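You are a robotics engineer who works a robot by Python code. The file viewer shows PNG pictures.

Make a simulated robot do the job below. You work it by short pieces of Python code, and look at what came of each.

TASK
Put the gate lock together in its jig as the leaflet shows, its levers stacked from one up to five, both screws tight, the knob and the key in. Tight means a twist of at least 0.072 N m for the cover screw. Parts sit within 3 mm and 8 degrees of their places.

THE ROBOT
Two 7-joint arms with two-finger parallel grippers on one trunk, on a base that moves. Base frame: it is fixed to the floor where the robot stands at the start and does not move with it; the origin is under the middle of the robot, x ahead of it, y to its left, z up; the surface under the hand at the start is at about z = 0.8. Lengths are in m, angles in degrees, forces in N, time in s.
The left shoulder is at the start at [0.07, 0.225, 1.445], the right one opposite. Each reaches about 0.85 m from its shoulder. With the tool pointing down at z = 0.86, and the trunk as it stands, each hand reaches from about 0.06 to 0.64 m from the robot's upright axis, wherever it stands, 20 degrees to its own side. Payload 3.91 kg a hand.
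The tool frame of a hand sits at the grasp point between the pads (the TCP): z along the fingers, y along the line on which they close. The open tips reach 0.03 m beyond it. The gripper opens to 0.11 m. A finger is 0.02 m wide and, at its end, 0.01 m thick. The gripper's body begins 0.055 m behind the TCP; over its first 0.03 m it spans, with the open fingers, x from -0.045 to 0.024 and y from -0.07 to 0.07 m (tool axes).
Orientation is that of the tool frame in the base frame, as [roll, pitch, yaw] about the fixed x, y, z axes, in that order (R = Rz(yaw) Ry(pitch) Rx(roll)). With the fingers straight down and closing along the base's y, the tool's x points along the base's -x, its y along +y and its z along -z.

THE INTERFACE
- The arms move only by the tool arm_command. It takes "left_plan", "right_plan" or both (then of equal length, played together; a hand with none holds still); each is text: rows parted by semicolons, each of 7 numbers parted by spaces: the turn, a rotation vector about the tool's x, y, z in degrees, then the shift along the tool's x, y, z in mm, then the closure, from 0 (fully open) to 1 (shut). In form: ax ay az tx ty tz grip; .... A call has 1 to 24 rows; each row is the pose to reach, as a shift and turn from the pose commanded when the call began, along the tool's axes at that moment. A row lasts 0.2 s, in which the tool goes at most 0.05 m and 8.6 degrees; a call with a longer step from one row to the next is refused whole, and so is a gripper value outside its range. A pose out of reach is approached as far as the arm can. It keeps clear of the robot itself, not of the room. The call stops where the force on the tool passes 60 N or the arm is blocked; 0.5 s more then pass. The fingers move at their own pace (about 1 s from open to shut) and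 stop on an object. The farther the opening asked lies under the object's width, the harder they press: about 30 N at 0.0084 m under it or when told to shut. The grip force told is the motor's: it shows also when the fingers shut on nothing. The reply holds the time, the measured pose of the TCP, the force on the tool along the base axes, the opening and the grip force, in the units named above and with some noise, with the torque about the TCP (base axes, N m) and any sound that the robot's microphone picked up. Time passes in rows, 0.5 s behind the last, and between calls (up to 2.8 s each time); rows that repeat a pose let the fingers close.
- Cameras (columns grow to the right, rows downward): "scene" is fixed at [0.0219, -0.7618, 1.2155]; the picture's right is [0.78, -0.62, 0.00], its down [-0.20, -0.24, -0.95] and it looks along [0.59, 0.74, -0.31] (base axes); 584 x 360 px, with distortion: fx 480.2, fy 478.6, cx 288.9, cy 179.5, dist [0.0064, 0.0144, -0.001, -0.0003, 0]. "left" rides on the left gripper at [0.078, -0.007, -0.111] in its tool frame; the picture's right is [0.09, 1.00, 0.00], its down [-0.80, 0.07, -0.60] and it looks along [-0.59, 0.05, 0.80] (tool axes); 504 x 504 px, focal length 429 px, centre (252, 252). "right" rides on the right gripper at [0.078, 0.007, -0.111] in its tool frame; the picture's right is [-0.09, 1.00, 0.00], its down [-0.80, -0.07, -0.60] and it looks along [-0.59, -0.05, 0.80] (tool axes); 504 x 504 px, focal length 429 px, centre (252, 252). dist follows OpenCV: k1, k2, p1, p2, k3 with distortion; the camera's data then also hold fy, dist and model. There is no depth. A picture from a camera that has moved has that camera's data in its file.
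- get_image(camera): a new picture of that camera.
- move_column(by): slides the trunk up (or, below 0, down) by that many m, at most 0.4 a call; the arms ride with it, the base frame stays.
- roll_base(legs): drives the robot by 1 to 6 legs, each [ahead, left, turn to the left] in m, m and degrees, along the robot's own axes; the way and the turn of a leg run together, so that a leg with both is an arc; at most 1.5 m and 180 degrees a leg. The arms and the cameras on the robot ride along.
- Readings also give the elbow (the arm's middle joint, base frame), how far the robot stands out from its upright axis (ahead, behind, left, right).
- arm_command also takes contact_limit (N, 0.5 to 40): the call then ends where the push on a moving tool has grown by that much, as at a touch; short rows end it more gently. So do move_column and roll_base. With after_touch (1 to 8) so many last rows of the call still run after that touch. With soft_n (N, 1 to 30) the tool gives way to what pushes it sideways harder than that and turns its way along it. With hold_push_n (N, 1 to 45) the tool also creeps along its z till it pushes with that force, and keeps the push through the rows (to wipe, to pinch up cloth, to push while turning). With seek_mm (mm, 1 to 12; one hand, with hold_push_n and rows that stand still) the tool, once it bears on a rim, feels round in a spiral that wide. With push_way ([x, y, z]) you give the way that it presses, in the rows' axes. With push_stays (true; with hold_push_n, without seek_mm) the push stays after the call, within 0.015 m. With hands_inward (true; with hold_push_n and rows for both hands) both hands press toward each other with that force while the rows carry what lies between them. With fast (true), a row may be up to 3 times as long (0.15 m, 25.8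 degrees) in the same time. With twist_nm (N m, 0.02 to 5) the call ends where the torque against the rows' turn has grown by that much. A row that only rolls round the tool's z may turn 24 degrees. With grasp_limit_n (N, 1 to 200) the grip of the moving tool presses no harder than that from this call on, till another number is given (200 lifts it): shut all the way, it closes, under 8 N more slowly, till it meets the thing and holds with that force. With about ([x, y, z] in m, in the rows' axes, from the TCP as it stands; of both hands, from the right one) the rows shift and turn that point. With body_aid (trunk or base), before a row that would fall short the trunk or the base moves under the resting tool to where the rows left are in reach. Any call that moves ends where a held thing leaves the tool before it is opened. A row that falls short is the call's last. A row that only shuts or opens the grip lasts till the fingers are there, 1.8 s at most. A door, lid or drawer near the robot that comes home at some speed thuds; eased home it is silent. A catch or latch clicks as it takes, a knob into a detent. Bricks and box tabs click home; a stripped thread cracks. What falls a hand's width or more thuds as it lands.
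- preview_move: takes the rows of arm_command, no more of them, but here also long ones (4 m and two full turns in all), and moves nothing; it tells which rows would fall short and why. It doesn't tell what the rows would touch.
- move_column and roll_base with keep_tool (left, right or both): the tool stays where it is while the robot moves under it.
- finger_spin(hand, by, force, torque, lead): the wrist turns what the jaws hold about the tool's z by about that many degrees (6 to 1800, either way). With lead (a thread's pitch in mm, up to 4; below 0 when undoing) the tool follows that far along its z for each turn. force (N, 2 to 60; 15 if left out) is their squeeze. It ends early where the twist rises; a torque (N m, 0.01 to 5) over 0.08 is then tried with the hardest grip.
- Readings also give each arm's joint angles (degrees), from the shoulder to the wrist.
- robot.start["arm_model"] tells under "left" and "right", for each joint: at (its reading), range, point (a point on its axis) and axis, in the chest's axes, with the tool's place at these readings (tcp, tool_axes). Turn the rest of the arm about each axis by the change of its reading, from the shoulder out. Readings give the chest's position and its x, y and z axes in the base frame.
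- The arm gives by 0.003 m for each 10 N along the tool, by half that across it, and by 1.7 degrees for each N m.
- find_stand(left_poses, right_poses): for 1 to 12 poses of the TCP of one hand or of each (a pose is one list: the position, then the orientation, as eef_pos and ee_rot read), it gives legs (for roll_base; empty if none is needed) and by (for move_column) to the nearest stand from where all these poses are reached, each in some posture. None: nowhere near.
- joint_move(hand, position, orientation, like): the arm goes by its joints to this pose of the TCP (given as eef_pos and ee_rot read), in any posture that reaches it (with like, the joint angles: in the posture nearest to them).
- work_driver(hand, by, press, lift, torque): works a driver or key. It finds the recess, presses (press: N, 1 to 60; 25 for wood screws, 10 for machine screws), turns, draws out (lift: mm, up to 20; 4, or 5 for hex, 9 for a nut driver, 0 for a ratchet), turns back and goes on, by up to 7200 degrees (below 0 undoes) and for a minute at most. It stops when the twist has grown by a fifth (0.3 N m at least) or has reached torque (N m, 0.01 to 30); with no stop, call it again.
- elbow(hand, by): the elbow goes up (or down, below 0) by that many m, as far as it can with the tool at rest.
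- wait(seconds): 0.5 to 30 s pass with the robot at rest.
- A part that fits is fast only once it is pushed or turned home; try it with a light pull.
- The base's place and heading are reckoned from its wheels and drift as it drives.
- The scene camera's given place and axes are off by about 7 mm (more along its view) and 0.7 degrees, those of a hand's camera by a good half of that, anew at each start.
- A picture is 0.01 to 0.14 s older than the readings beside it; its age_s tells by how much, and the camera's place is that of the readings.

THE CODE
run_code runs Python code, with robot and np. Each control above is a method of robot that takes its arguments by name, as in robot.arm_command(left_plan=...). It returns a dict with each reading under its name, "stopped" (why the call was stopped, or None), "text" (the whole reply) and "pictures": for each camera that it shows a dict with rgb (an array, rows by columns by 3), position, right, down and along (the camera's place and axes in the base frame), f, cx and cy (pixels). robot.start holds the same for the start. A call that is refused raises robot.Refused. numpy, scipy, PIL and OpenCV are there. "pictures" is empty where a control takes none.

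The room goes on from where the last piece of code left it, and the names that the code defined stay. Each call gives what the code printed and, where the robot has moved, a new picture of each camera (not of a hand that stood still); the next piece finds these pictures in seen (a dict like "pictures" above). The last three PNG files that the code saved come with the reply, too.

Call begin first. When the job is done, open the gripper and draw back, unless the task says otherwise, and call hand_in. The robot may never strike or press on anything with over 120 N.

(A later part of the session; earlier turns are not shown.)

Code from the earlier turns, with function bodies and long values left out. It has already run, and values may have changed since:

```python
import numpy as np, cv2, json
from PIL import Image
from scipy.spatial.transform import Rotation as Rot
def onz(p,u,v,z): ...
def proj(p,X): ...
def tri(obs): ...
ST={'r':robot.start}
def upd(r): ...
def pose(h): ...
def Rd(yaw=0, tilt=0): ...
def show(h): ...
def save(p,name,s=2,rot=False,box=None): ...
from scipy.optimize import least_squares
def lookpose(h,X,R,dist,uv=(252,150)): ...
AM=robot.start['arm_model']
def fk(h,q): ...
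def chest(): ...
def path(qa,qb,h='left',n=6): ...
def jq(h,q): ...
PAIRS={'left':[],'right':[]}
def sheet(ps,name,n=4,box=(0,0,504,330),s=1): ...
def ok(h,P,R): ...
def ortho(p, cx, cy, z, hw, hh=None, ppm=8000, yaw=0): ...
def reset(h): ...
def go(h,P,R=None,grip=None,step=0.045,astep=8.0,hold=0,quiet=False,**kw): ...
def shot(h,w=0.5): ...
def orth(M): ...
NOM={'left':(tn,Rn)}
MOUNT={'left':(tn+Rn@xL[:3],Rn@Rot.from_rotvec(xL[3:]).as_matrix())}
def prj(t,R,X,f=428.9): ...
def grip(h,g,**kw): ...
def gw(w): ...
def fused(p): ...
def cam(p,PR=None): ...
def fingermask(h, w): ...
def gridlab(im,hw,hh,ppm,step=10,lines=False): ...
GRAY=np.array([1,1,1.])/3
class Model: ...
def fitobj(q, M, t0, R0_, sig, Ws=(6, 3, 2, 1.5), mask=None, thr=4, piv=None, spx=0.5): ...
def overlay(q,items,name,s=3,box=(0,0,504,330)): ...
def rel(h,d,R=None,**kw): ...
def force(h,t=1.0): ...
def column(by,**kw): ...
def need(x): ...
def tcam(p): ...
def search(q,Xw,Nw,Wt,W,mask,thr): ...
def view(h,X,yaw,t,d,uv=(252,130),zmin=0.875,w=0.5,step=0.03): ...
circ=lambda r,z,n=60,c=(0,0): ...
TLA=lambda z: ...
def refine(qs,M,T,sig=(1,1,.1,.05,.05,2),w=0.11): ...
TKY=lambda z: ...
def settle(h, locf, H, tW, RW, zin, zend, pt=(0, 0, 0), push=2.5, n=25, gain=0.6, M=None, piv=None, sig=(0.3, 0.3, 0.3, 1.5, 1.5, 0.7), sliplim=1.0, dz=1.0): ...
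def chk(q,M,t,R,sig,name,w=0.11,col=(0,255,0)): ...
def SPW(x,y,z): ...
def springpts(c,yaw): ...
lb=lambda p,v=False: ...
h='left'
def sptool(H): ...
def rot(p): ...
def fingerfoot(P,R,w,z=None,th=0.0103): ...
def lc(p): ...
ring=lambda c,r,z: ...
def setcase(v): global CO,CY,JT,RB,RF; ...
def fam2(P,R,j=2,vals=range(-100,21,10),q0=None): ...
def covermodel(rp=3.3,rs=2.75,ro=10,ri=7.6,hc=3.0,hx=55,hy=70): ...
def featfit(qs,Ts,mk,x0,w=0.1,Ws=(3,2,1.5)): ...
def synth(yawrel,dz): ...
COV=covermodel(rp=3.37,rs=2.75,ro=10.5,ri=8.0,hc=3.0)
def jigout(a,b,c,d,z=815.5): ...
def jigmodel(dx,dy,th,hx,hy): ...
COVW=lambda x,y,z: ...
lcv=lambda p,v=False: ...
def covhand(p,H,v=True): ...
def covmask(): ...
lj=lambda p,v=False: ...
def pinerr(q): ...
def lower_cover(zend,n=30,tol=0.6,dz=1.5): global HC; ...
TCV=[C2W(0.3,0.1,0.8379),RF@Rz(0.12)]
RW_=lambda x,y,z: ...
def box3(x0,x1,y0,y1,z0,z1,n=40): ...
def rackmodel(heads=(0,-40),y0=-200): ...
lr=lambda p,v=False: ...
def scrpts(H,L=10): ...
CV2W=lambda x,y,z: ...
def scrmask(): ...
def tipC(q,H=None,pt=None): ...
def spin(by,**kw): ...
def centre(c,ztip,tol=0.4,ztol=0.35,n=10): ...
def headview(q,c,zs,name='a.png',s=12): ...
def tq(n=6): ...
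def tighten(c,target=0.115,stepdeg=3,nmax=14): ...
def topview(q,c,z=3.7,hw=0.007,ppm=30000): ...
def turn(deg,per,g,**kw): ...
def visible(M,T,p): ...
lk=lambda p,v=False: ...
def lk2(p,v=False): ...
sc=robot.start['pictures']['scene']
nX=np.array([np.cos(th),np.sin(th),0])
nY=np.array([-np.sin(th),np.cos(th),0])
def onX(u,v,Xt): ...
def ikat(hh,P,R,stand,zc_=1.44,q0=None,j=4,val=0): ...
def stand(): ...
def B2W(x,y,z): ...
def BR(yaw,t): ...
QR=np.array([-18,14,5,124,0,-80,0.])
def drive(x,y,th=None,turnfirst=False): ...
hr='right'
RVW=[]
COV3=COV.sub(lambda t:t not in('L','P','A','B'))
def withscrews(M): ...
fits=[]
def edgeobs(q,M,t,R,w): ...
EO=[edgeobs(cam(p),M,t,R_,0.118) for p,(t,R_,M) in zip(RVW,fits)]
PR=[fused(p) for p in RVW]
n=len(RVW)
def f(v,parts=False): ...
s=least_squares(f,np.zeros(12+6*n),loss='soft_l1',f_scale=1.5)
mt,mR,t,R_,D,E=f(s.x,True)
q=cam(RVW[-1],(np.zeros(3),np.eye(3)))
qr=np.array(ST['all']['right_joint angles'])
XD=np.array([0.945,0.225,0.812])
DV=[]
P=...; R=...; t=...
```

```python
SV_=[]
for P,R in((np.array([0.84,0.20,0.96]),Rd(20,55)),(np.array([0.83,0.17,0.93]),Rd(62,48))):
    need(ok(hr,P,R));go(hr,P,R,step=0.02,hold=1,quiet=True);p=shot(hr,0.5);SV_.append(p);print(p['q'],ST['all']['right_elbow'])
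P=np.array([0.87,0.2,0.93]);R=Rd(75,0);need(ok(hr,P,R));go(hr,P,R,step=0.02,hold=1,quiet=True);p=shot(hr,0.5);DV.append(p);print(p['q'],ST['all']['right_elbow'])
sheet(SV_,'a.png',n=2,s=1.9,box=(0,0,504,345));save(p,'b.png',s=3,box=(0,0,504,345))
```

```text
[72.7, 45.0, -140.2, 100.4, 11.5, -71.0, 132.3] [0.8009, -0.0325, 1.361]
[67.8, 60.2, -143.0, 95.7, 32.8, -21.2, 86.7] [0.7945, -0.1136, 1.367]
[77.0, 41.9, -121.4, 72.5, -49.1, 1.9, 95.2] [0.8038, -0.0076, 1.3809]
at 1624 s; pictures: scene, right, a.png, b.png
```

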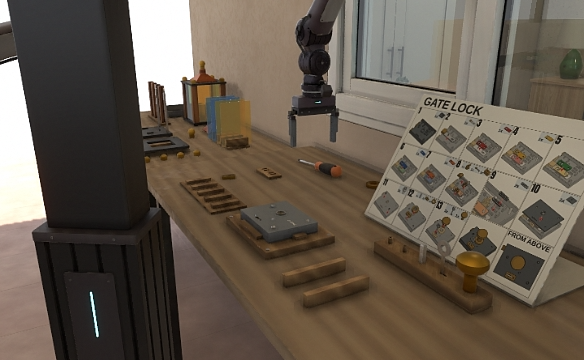

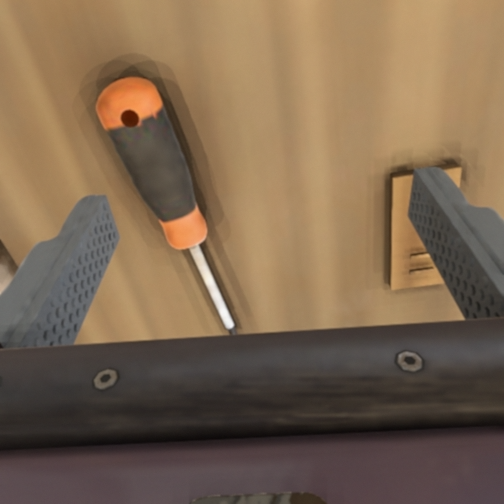

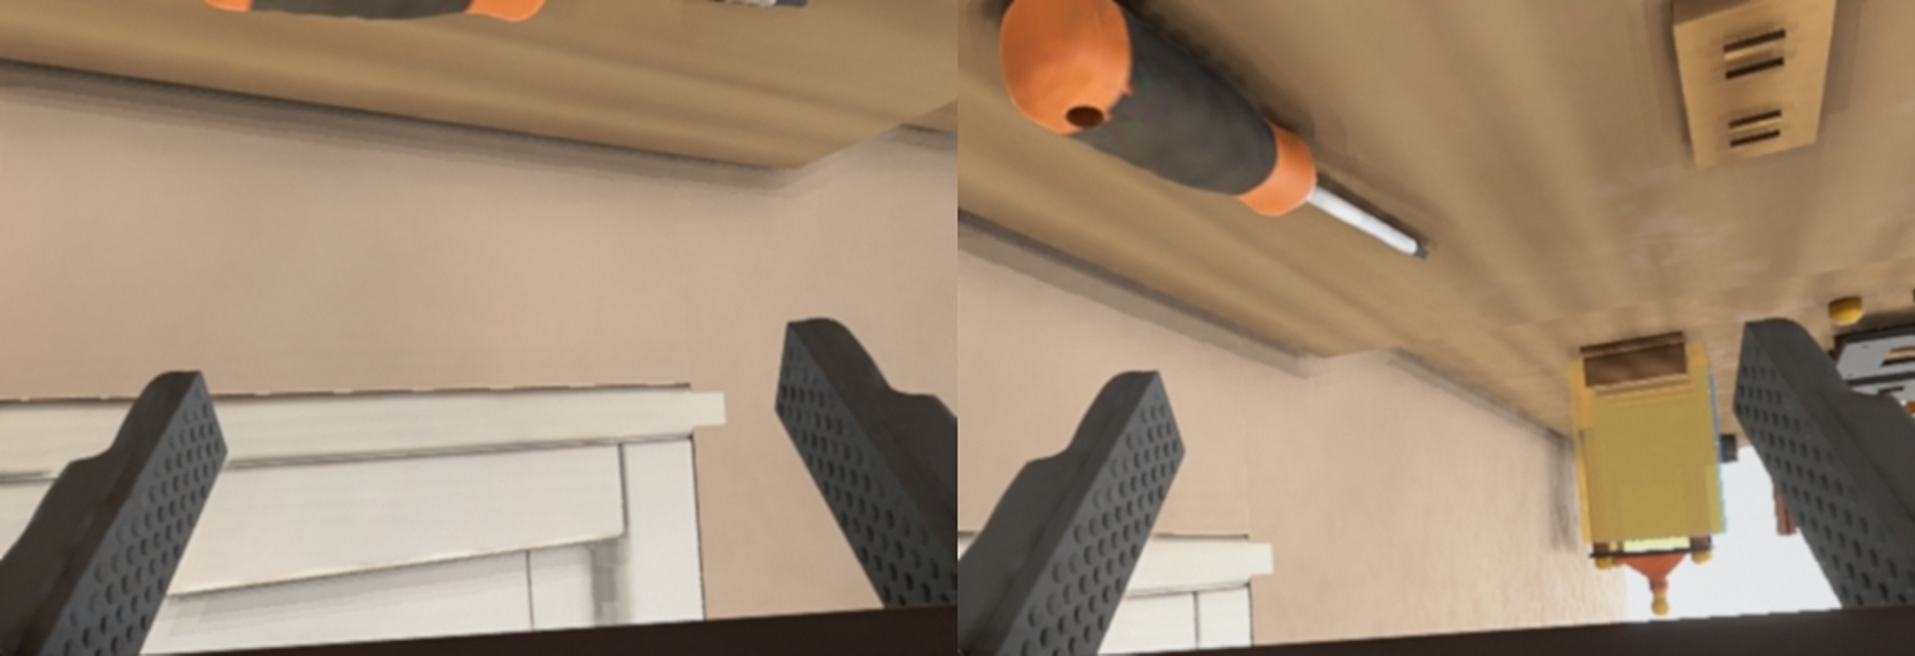

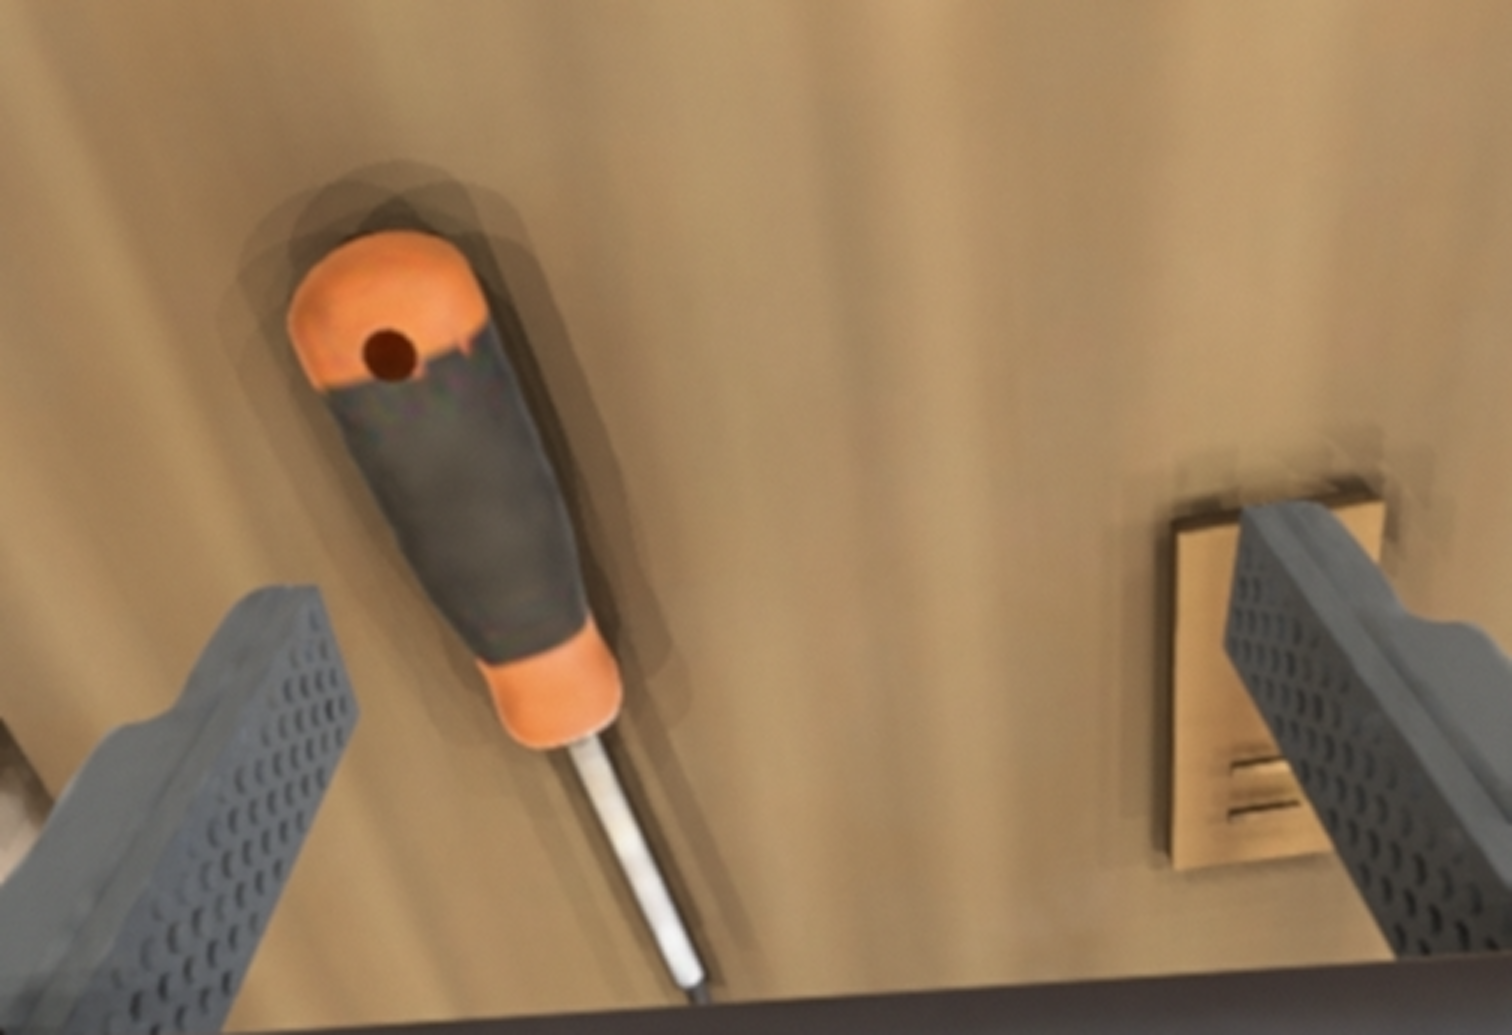

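```python
sq=[cam(p) for p in SV_];dq=[cam(p) for p in DV]
cv_=lambda u,v:((u+.5)/1.9-.5,(v+.5)/1.9-.5)
X,e=tri([(sq[0],*cv_(724,393)),(sq[1],*cv_(1272-958,544)),(sc,323,113)]);print('sill corner low',X,X@nX,X@nY,e)
X,e=tri([(sq[0],*cv_(724,393)),(sq[1],*cv_(1272-958,544))]);print('sill corner low',X,X@nX,X@nY,e)
X=onz(sq[0],*cv_(775,168),0.8);print('table corner',X,X@nX,X@nY)
c3=lambda u,v:((u+.5)/3-.5,(v+.5)/3-.5)
pts={'tip':[(dq[0],*cv_(773,372)),(dq[1],*cv_(1830-958,244)),(sq[1],*cv_(1427-958,254))],
'black':[(dq[0],*cv_(752,365)),(dq[1],*cv_(1790-958,249)),(dq[2],*c3(690,978)),(sq[1],*cv_(1413-958,247))],
'root':[(dq[0],*cv_(593,307)),(dq[1],*cv_(1546-958,267)),(dq[2],*c3(578,728))],
'hole':[(dq[0],*cv_(357,246)),(dq[1],*cv_(1282-958,312)),(dq[2],*c3(390,356)),(sq[1],*cv_(1085-958,117))]}
DP={}
for k,o in pts.items(): DP[k],e=tri(o);print(k,np.round(DP[k],4),e)
ax=DP['tip']-DP['root'];print(np.linalg.norm(ax),ax/np.linalg.norm(ax))
ax/=np.linalg.norm(ax)
im=[]
for z in(0.815,):
    o,Xg,_=ortho(dq[2],DP['root'][0]-0.02*ax[0],DP['root'][1]-0.02*ax[1],z,0.03,0.11,7000,np.degrees(np.arctan2(ax[1],ax[0])));im.append(gridlab(o,0.03,0.11,7000))
    o,Xg,_=ortho(dq[1],DP['root'][0]-0.02*ax[0],DP['root'][1]-0.02*ax[1],z,0.03,0.11,7000,np.degrees(np.arctan2(ax[1],ax[0])));im.append(gridlab(o,0.03,0.11,7000))
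Image.fromarray(np.hstack(im)).save('a.png')
```

```text
sill corner low [1.1166 0.4304 0.9248] 1.0227046859956932 0.6213516057556525 [array([-1.6, -0.9]), array([-3.5, -1.1]), array([-1.6, -0.9])]
sill corner low [1.1068 0.4257 0.9267] 1.0138901607266964 0.6150139636717283 [array([-0.,  0.]), array([ 0., -0.])]
table corner [1.1052 0.4681 0.8   ] 1.0048799127393186 0.6563824564348576
tip [0.9434 0.358  0.8058] [array([ 1.4, -0.5]), array([-0.5,  0.6]), array([-0.8, -0.1])]
black [0.942  0.3437 0.8074] [array([ 0.3, -0.8]), array([-0.1,  0.2]), array([0.7, 0.7]), array([-1.1,  0.1])]
root [0.9329 0.2585 0.8151] [array([-1.6, -1.1]), array([0.8, 0.9]), array([1.1, 0.8])]
hole [0.9239 0.1699 0.8325] [array([ 1.4, -0.4]), array([-0.3,  0.6]), array([ 0.2, -0.1]), array([-1.4, -0.3])]
0.10041929748711523 [ 0.1041  0.9903 -0.0923]
at 1624 s; pictures: a.png
```

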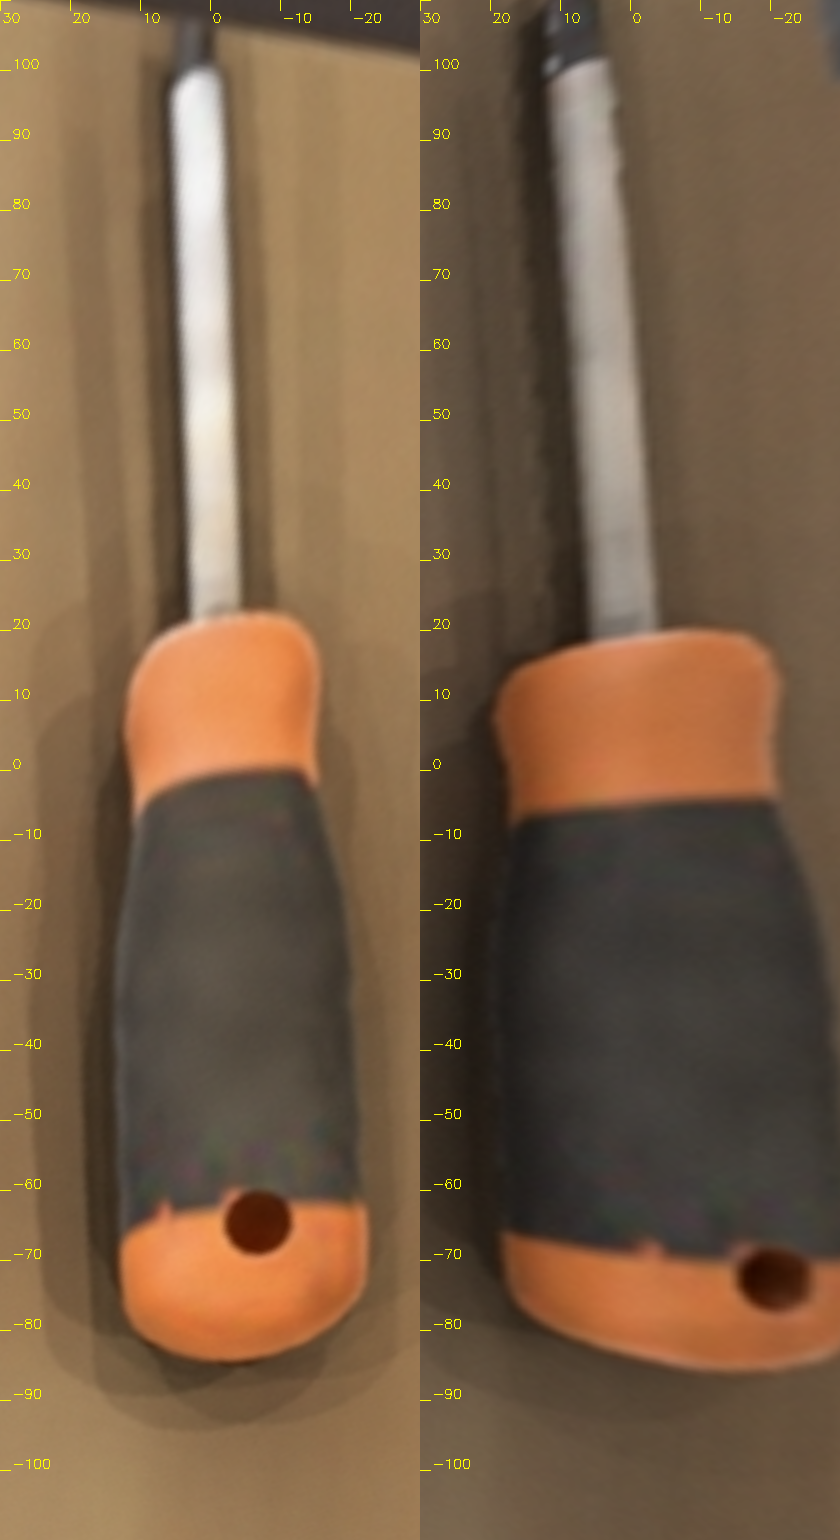

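```python
def onmean(obs,z): return np.mean([onz(p,u,v,z) for p,u,v in obs],0),np.std([onz(p,u,v,z) for p,u,v in obs],0)
root,sd=onmean(pts['root'][2:],0.8135);blk,sd2=onmean(pts['black'][2:3],0.8085);print(root,blk)
dyaw=np.degrees(np.arctan2(*(blk-root)[:2][::-1]));print(dyaw)
dax=np.array([np.cos(np.radians(dyaw)),np.sin(np.radians(dyaw)),-0.045]);dax/=np.linalg.norm(dax)
PROF=[(-105,5),(-102,12),(-97,15.5),(-88,16.6),(-60,16.5),(-45,15.7),(-30,13.7),(-20,12.4),(-12,12.8),(-6,13.3),(-2,12),(0,8)]
def drvpts(root,ax,q=None):
    # silhouette-like side lines of the handle and shaft as seen from the camera q
    v=root-np.array(q['position']);n=np.cross(ax,v);n/=np.linalg.norm(n);o=[]
    for s_ in np.arange(-105,101,2.5):
        r_=np.interp(s_,*zip(*PROF)) if s_<=0 else (3.5 if s_<88 else 3.5*(1-(s_-88)/16))
        o+=[root+ax*s_/1000+n*r_/1000,root+ax*s_/1000-n*r_/1000]
    return np.array(o)
Rgr=Rd(dyaw);Pgr=root-0.017*dax;Pgr[2]=0.8345
print(Pgr,ok(hr,Pgr+[0,0,0.05],Rgr))
go(hr,Pgr+[0,0,0.05],Rgr,grip=gw(0.06),step=0.015,hold=3);print(ST['all']['right_joint angles'],ok(hr,Pgr,Rgr))
p=shot(hr,0.5);q=cam(p)
overlay(q,[(drvpts(root,dax,q),(0,255,0)),(fingerfoot(Pgr,Rgr,0.06),(255,0,0))],'a.png',s=3,box=(0,0,504,345))
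```

```text
[0.9339 0.2586 0.8135] [0.9417 0.3419 0.8085]
84.61905196909984
[0.9323 0.2417 0.8345] True
right pos [0.9318, 0.2415, 0.8837] rot [179.7, -0.2, -95.5] F [-0.2, -0.1, 0.5] T [0.01, 0.02, 0.02] w 0.0597 gf 0.1 t 1626.4
[67.5, 21.6, -126.2, 32.9, -45.5, 21.3, 78.8] True
at 1627 s; pictures: scene, right, a.png
```

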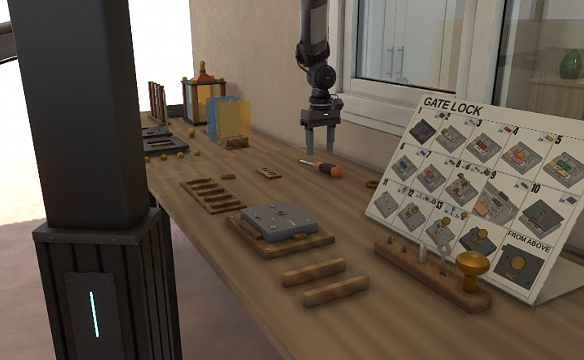

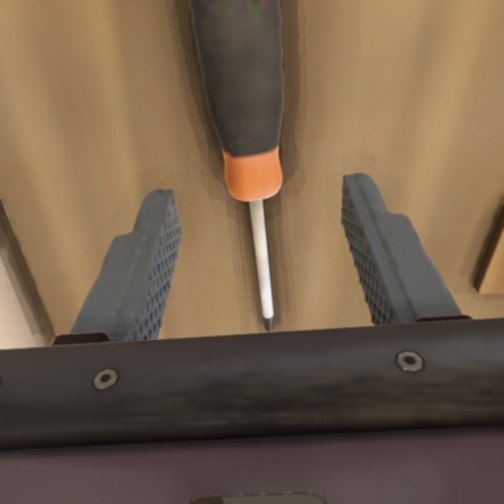

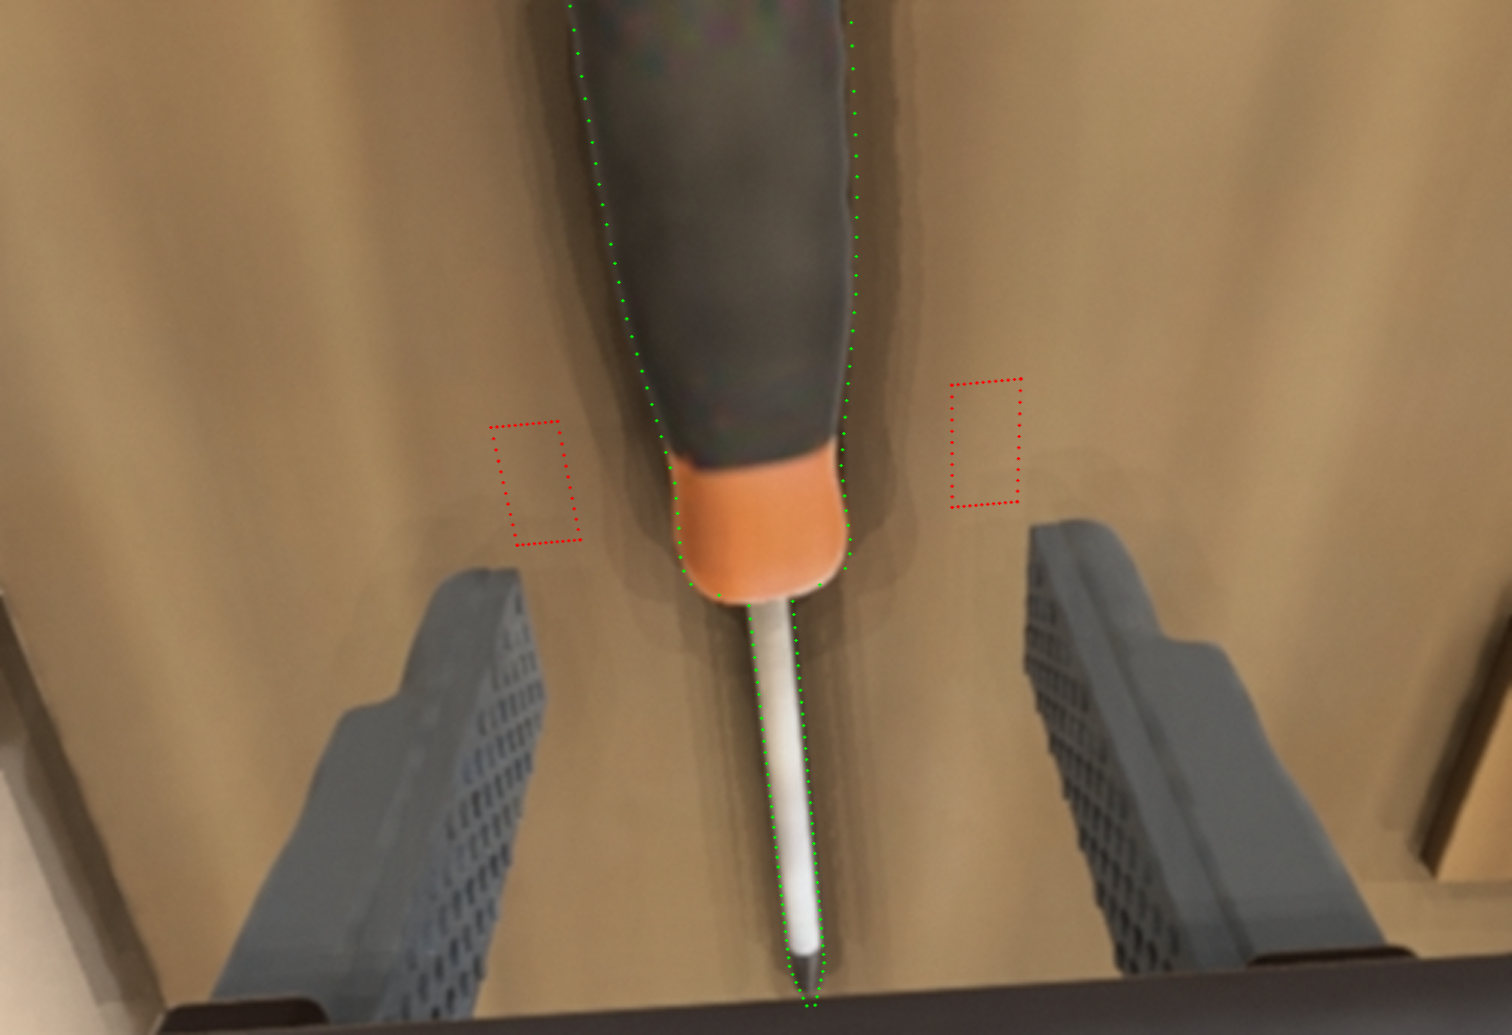

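```python
column(-0.04)
r=go(hr,Pgr+[0,0,0.001],Rgr,step=0.003,hold=2,contact_limit=4);need(not r['stopped'])
p0=shot(hr,0.5);print(pose(hr)[0],Pgr)
r=grip(hr,1.0,grasp_limit_n=200);show(hr)
p1=shot(hr,0.5);PICK=dict(P=pose(hr)[0].copy(),R=pose(hr)[1].copy(),stand=stand().copy(),chest=ST['all']['chest position'],q=ST['all']['right_joint angles'],pic=p0)
r=rel(hr,(0,0,12),step=0.003,hold=2);p2=shot(hr,0.5);show(hr);print(force(hr,1.5))
sheet([p0,p1,p2],'a.png',n=3,box=(100,0,420,345),s=2)
```

```text
None [0.3032, 0.0663, 1.404] [-0.898, 0.042]
right pos [0.9323, 0.2429, 0.8354] rot [-179.7, -0.1, -95.5] F [-0.7, -0.6, 0.6] T [0.0, 0.02, -0.05] w 0.0597 gf 0.1 t 1629.8
[0.9322 0.243  0.8354] [0.9323 0.2417 0.8345]
right pos [0.9336, 0.2436, 0.8354] rot [-179.9, -0.3, -95.0] F [0.0, -0.6, 0.4] T [-0.01, 0.0, 0.04] w 0.0267 gf 30.4 t 1631.3
right pos [0.932, 0.2412, 0.8475] rot [-179.9, -0.3, -95.0] F [-0.2, -0.4, -0.4] T [-0.01, -0.02, 0.01] w 0.0267 gf 29.8 t 1633.8
[ 0.5  0.6 -1.1]
at 1635 s; pictures: scene, right, left, a.png
```

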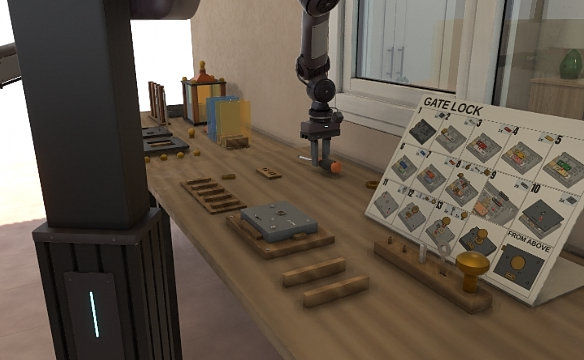

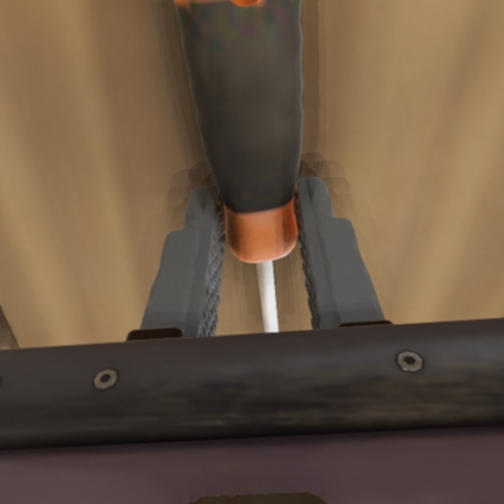

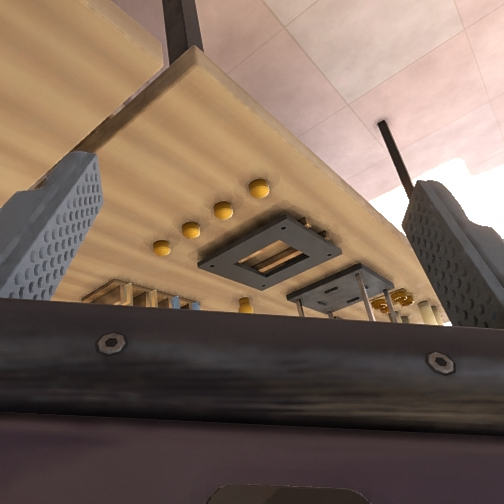

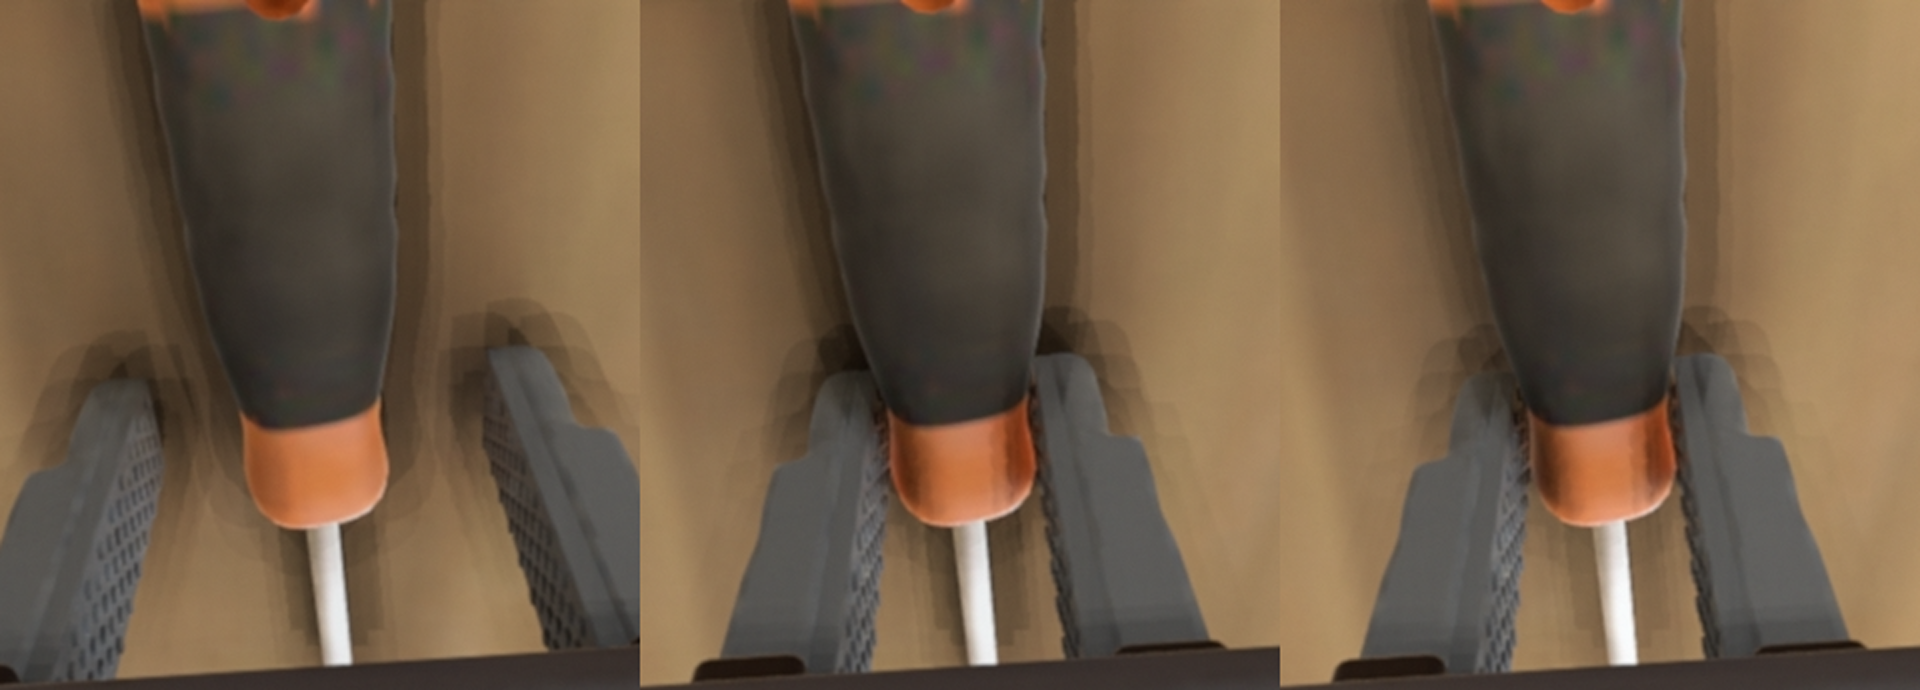

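```python
Pp,Rp_=PICK['P'],PICK['R'];q1=cam(p1)
HD=[q1['R'].T@(root-q1['P'])*[1,0,1],q1['R'].T@dax*[1,0,1]];HD[1]/=np.linalg.norm(HD[1]);print(HD)
ROOT0,DAX0=root.copy(),dax.copy()
r=rel(hr,(0,0,40),step=0.008)
column(0.04)
P=B2W(0.44,-0.20,1.0);R=BR(50,10);need(ok(hr,P,R));r=go(hr,P,R,step=0.015,hold=1);need(not r['stopped']);print(ST['all']['right_joint angles'],ST['all']['right_elbow'])
r=drive(0.17,-0.03)
r=drive(0.17,-0.03,0)
r=drive(0.165,-0.125)
p=shot(hr,0.5);show(hr);show(h)
overlay(tcam(p),[(drvpts(HD[0],HD[1],tcam(p)),(0,255,0))],'a.png',s=3,box=(0,0,504,345))
```

```text
[array([-0.016 ,  0.    ,  0.0221]), array([-0.9992, -0.    ,  0.0407])]
None [0.3035, 0.0678, 1.4441] [-0.938, 0.002]
right pos [0.7502, 0.2495, 1.0012] rot [-179.8, 10.1, -83.9] F [0.5, -0.4, -0.2] T [0.0, 0.0, 0.01] w 0.0267 gf 30.4 t 1642.0
[82.9, 48.6, -117.6, 102.4, -48.2, -11.8, 89.8] [0.8101, -0.0378, 1.4118]
[[-0.16181262062413945, 0.02743639565883834, 0]] None [0.1709, -0.0331, 45.9]
[[0.0016716826359091334, 0.0028732346170822656, 0], [0, 0, -45.9]] None [0.1668, -0.0292, 0.9]
[[-0.0033045389369394055, -0.0957599082205818, 0]] None [0.1671, -0.12, 0.9]
right pos [0.6144, -0.3131, 1.001] rot [-179.7, 10.1, -129.3] F [0.2, -0.4, -0.6] T [-0.04, 0.03, -0.01] w 0.0267 gf 30.0 t 1652.2
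left pos [0.5918, 0.13, 1.0568] rot [167.2, 23.9, 166.4] F [-0.7, 0.2, -0.2] T [0.02, -0.02, -0.01] w 0.1101 gf 0.1 t 1652.2
at 1652 s; pictures: scene, right, left, a.png
```

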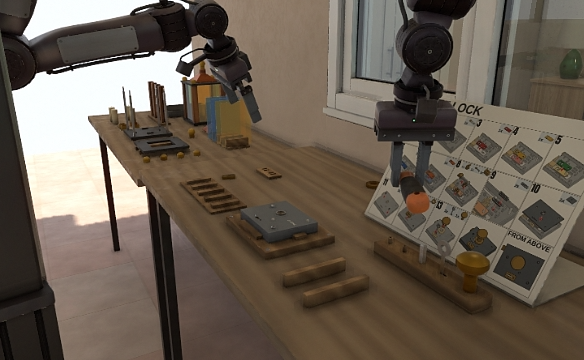

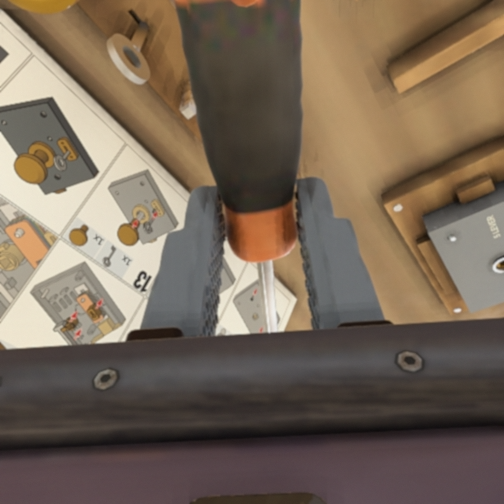

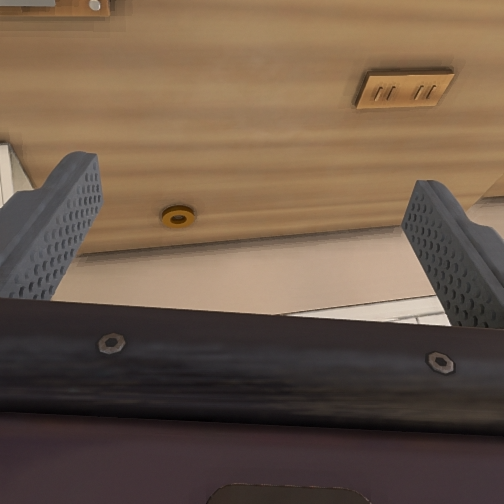

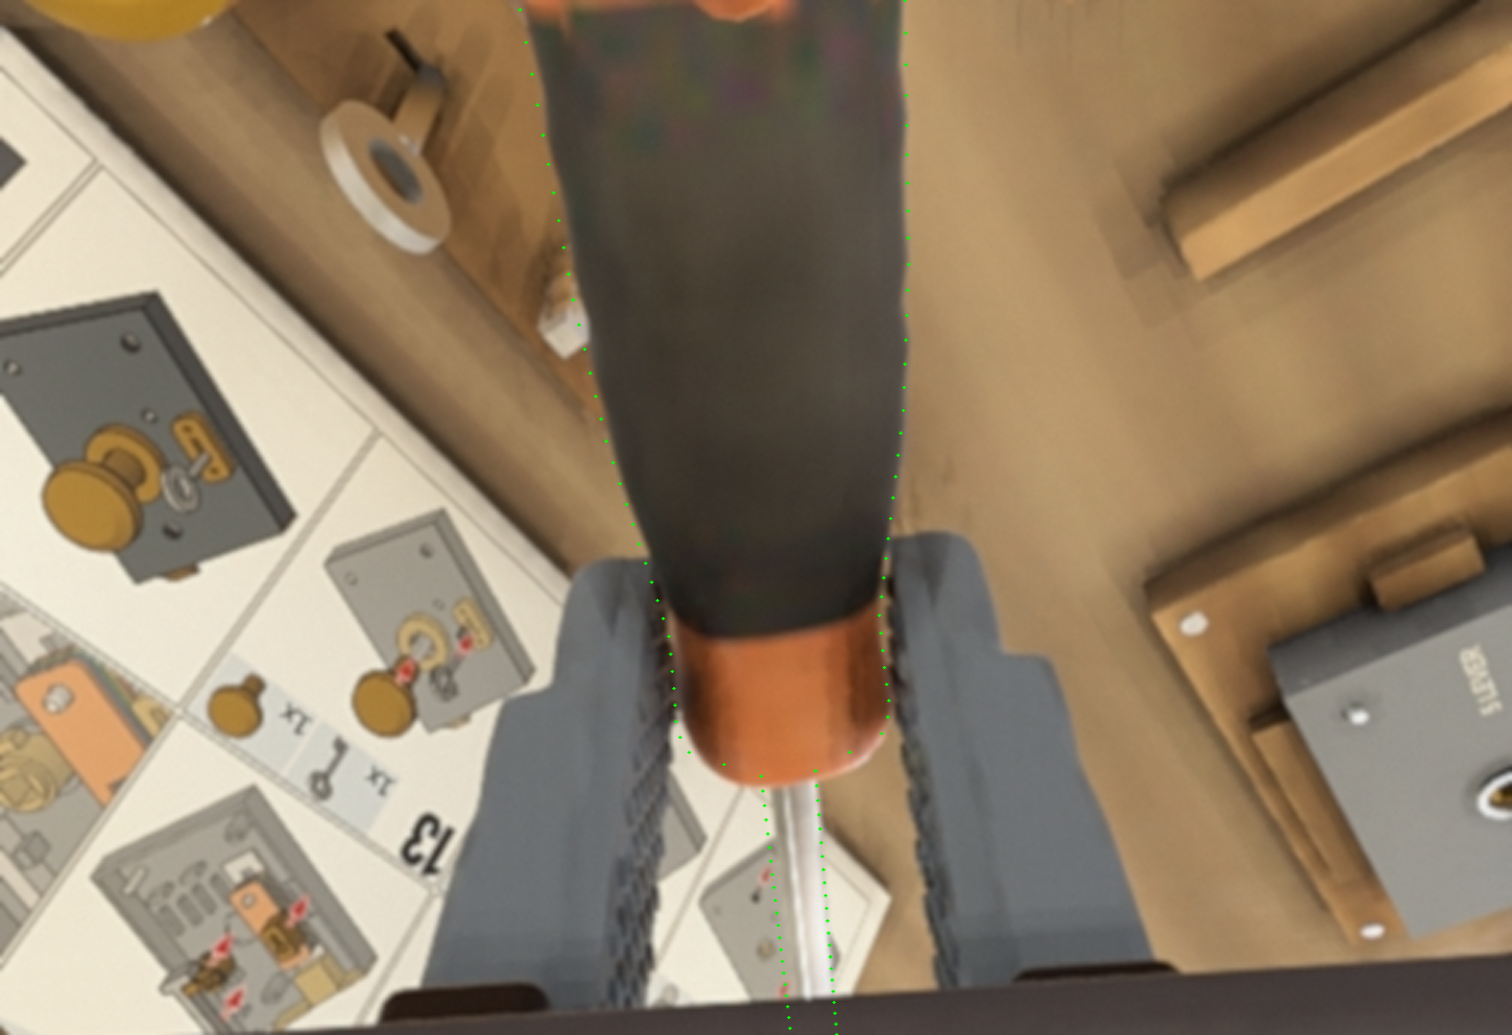

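```python
def iks(hh,P,R,n=14,seed=0,q0=None):
    c,C=chest();rg=np.array(AM[hh]['range']);Pl=C.T@(np.array(P)-c);Rl=C.T@R;rs=np.random.RandomState(seed);out=[]
    mid=np.array([20,35,-40,90,0,-20,0.]);sc_=np.array([90,50,90,60,45,70,140.])
    def f(q):
        p,r,_,_=fk(hh,q);return np.r_[(p-Pl)*1000,Rot.from_matrix(Rl.T@r).as_rotvec()*300,(q-mid)/sc_*0.5]
    for i in range(n):
        s=least_squares(f,rg[:,0]+rs.rand(7)*(rg[:,1]-rg[:,0]),bounds=(rg[:,0],rg[:,1]),max_nfev=80)
        if np.linalg.norm(s.fun[:6])<0.5 and not any(np.abs(s.x-o).max()<8 for o in out): out.append(np.round(s.x))
    return out
def leftfor(root,ax,xdir,s_tcp=-66):
    x=np.array(xdir,float);x-=ax*(x@ax);x/=np.linalg.norm(x);return root+ax*s_tcp/1000,np.stack([x,np.cross(ax,x),ax],1)
for t,yw in((-45,-90),(-35,-90),(-45,-110)):
    Pr=B2W(0.44,-0.04,1.02);Rr=BR(yw,t);ro=Pr+Rr@HD[0];ax=Rr@HD[1]
    print(t,yw,'right',iks(hr,Pr,Rr,8))
    for sg in(1,-1):
        Pl,Rl=leftfor(ro,ax,sg*Rr[:,1]);print('   left x',np.round(Rl[:,0],1),iks(h,Pl,Rl,8),iks(h,Pl-ax*0.1,Rl,6))
```

```text
-45 -90 right [array([  51.,   44.,  -81.,   93.,  -43.,    8., -143.]), array([  66.,   44., -102.,   94.,  -30.,   13., -134.]), array([  57.,   44.,  -90.,   93.,  -38.,   10., -140.])]
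   left x [ 1.  0. -0.] [array([ 57.,  41., -85.,  96., -43.,   4., -46.]), array([   9.,  -23.,   -5.,   88.,   79., -111.,  110.]), array([ 65.,  41., -96.,  96., -36.,   7., -42.])] [array([ 69.,  55., -89., 107., -46.,  13., -41.])]
   left x [-1. -0.  0.] [array([   9.,  -23.,   -5.,   88.,   79., -111.,  -70.])] []
-35 -90 right [array([  73.,   39., -107.,   96.,  -35.,    6., -128.]), array([  58.,   41.,  -86.,   94.,  -48.,   -0., -137.])]
   left x [1. 0. 0.] [array([ 50.,  43., -81.,  92., -37.,  13., -53.]), array([ 57.,  44., -92.,  93., -30.,  16., -48.]), array([ 26.,  32., -43.,  88., -63.,  -1., -70.])] [array([ 54.,  58., -78., 101., -43.,  21., -52.])]
   left x [-1. -0. -0.] [array([ 49.,  43., -80.,  92., -38.,  13., 126.])] [array([ 52.,  57., -75., 101., -44.,  20., 128.])]
-45 -110 right [array([  37.,   47.,  -70.,  102.,  -34.,  -10., -134.]), array([  48.,   49.,  -84.,  103.,  -27.,   -8., -128.]), array([  23.,   42.,  -51.,  101.,  -44.,  -15., -142.])]
   left x [ 0.9 -0.3  0. ] [array([ 69.,  31., -96.,  80., -50.,  24., -61.]), array([  82.,   29., -117.,   83.,  -31.,   31.,  -48.])] [array([  96.,   37., -123.,   89.,  -33.,   40.,  -47.]), array([104., -19., 147.,  77.,  83.,  11.,  22.])]
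   left x [-0.9  0.3 -0. ] [] []
at 1652 s; pictures: none, as the robot has not moved
```

```python
for yw,t,P in((130,0,B2W(0.43,-0.18,1.01)),(200,0,B2W(0.43,-0.15,1.02)),(270,-20,B2W(0.44,-0.12,1.02)),(270,-45,B2W(0.44,-0.07,1.02))):
    R=BR(yw,t);need(ok(hr,P,R));r=go(hr,P,R,step=0.015,astep=6,hold=1,quiet=True);need(not r['stopped']);print(ST['all']['right_joint angles'])
upd(robot.wait(seconds=0.5));Pr,Rr=pose(hr);ro=Pr+Rr@HD[0];ax=Rr@HD[1];print(ro,ax)
Pl,Rl=leftfor(ro,ax,Rr[:,1]);print(Rl[:,0])
sol=iks(h,Pl-ax*0.13,Rl,8);print(sol)
qa=np.array(ST['all']['left_joint angles']);path(qa,sol[0],n=7);print(Pl-ax*0.13,ro-ax*0.105)
```

```text
[89.1, 37.1, -122.7, 100.5, -57.3, -6.6, 21.9]
[92.4, 31.0, -125.3, 100.8, -55.9, -3.9, -42.1]
[90.6, 39.2, -126.7, 100.6, -36.9, 4.5, -121.0]
[79.1, 44.2, -121.8, 96.0, -16.9, 17.5, -128.5]
[ 0.6093 -0.1784  0.9928] [ 0.0144 -0.6802 -0.7329]
[0.9998 0.0185 0.0025]
[array([ 71.,  55., -89., 109., -46.,  13., -38.]), array([-66., 140.,  33., 111.,  -5.,  20., -18.]), array([ 46.,  50., -56., 106., -65.,   4., -47.])]
[-19.  16.  -4. 124.  -7. -79.   8.] [0.59 0.13 1.06] z [ 0.44  0.12 -0.89] elbow [0.16 0.18 1.17]
[ -4.  22. -18. 121. -14. -63.   0.] [0.67 0.02 1.13] z [ 0.72 -0.12 -0.68] elbow [0.23 0.21 1.17]
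[ 11.  29. -32. 119. -20. -48.  -7.] [ 0.69 -0.08  1.19] z [ 0.76 -0.42 -0.5 ] elbow [0.3  0.24 1.19]
[ 26.  35. -47. 116. -27. -33. -15.] [ 0.67 -0.15  1.2 ] z [ 0.62 -0.66 -0.43] elbow [0.36 0.27 1.23]
[ 41.  42. -61. 114. -33. -18. -23.] [ 0.64 -0.16  1.18] z [ 0.4  -0.77 -0.5 ] elbow [0.39 0.29 1.28]
[ 56.  48. -75. 111. -40.  -2. -30.] [ 0.62 -0.12  1.15] z [ 0.18 -0.76 -0.62] elbow [0.41 0.32 1.33]
[ 71.  55. -89. 109. -46.  13. -38.] [ 0.6  -0.05  1.13] z [-0.   -0.69 -0.73] elbow [0.41 0.34 1.39]
[ 0.6065 -0.0451  1.1365] [ 0.6078 -0.107   1.0698]
at 1664 s; pictures: scene, right
```

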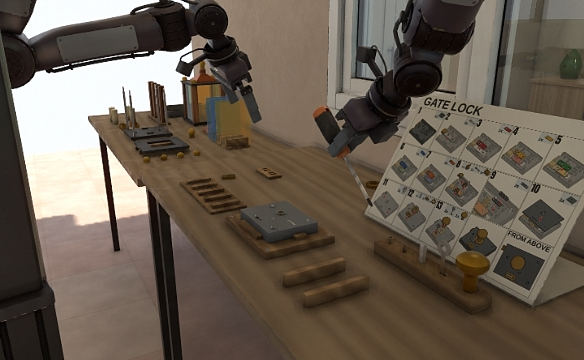

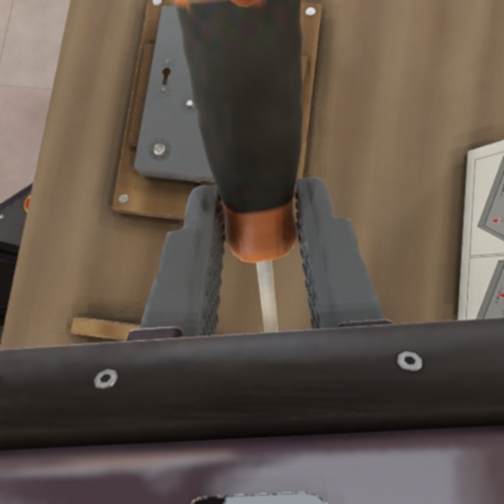

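```python
Pw=Pl-ax*0.13+[0,0.17,-0.03]
sol=iks(h,Pw,Rl,8);print(sol)
sol=[s_ for s_ in sol if -120<s_[2]<-30 and s_[0]>0]
qw=sol[0];path(qa,qw,n=9)
```

```text
[array([ 59.,  71., -77.,  98., -56.,  27., -63.]), array([-62., 121.,  22., 102., -13.,  38., -40.]), array([109.,   6., 147.,  94.,  75.,  16.,   5.])]
[-19.  16.  -4. 124.  -7. -79.   8.] [0.59 0.13 1.06] z [ 0.44  0.12 -0.89] elbow [0.16 0.18 1.17]
[ -9.  22. -13. 120. -13. -65.  -1.] [0.66 0.07 1.1 ] z [ 0.66 -0.03 -0.75] elbow [0.21 0.21 1.17]
[  1.  29. -22. 117. -20. -52. -10.] [0.69 0.01 1.12] z [ 0.74 -0.23 -0.63] elbow [0.25 0.24 1.18]
[ 10.  36. -31. 114. -26. -39. -19.] [ 0.7  -0.04  1.13] z [ 0.71 -0.43 -0.56] elbow [0.29 0.27 1.21]
[ 20.  43. -41. 111. -32. -26. -28.] [ 0.69 -0.06  1.13] z [ 0.59 -0.57 -0.56] elbow [0.32 0.3  1.24]
[ 30.  50. -50. 108. -38. -13. -36.] [ 0.67 -0.04  1.11] z [ 0.44 -0.65 -0.62] elbow [0.34 0.33 1.28]
[ 40.  57. -59. 104. -44.   1. -45.] [ 0.65 -0.    1.1 ] z [ 0.28 -0.67 -0.69] elbow [0.35 0.35 1.32]
[ 49.  64. -68. 101. -50.  14. -54.] [0.63 0.06 1.09] z [ 0.13 -0.67 -0.73] elbow [0.35 0.37 1.36]
[ 59.  71. -77.  98. -56.  27. -63.] [0.61 0.12 1.11] z [ 0.02 -0.68 -0.73] elbow [0.33 0.38 1.39]
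at 1664 s; pictures: none, as the robot has not moved
```

```python
grip(h,gw(0.02));need(jq(h,qw));upd(robot.wait(seconds=0.5));reset(h)
P=Pl-ax*0.115;need(ok(h,P,Rl));r=go(h,P,Rl,grip=gw(0.07),step=0.015,hold=3);print(ST['all']['left_joint angles'])
pl=shot(h,0.5);pr=shot(hr,0.5);ql=cam(pl);qr_=cam(pr)
ro=qr_['P']+qr_['R']@HD[0];ax=qr_['R']@HD[1]
overlay(ql,[(drvpts(ro,ax,ql),(0,255,0))],'a.png',s=3)
```

```text
None [55.5, 71.0, -72.1, 98.5, -58.0, 26.2, -63.5] [0.6064, 0.1247, 1.1084]
left pos [0.6075, -0.0536, 1.1246] rot [137.1, -0.5, 1.2] F [0.1, 0.0, -0.6] T [0.02, -0.02, 0.01] w 0.0702 gf 0.1 t 1675.4
[58.2, 52.4, -73.1, 107.4, -54.0, 7.4, -42.2]
at 1676 s; pictures: scene, left, a.png
```

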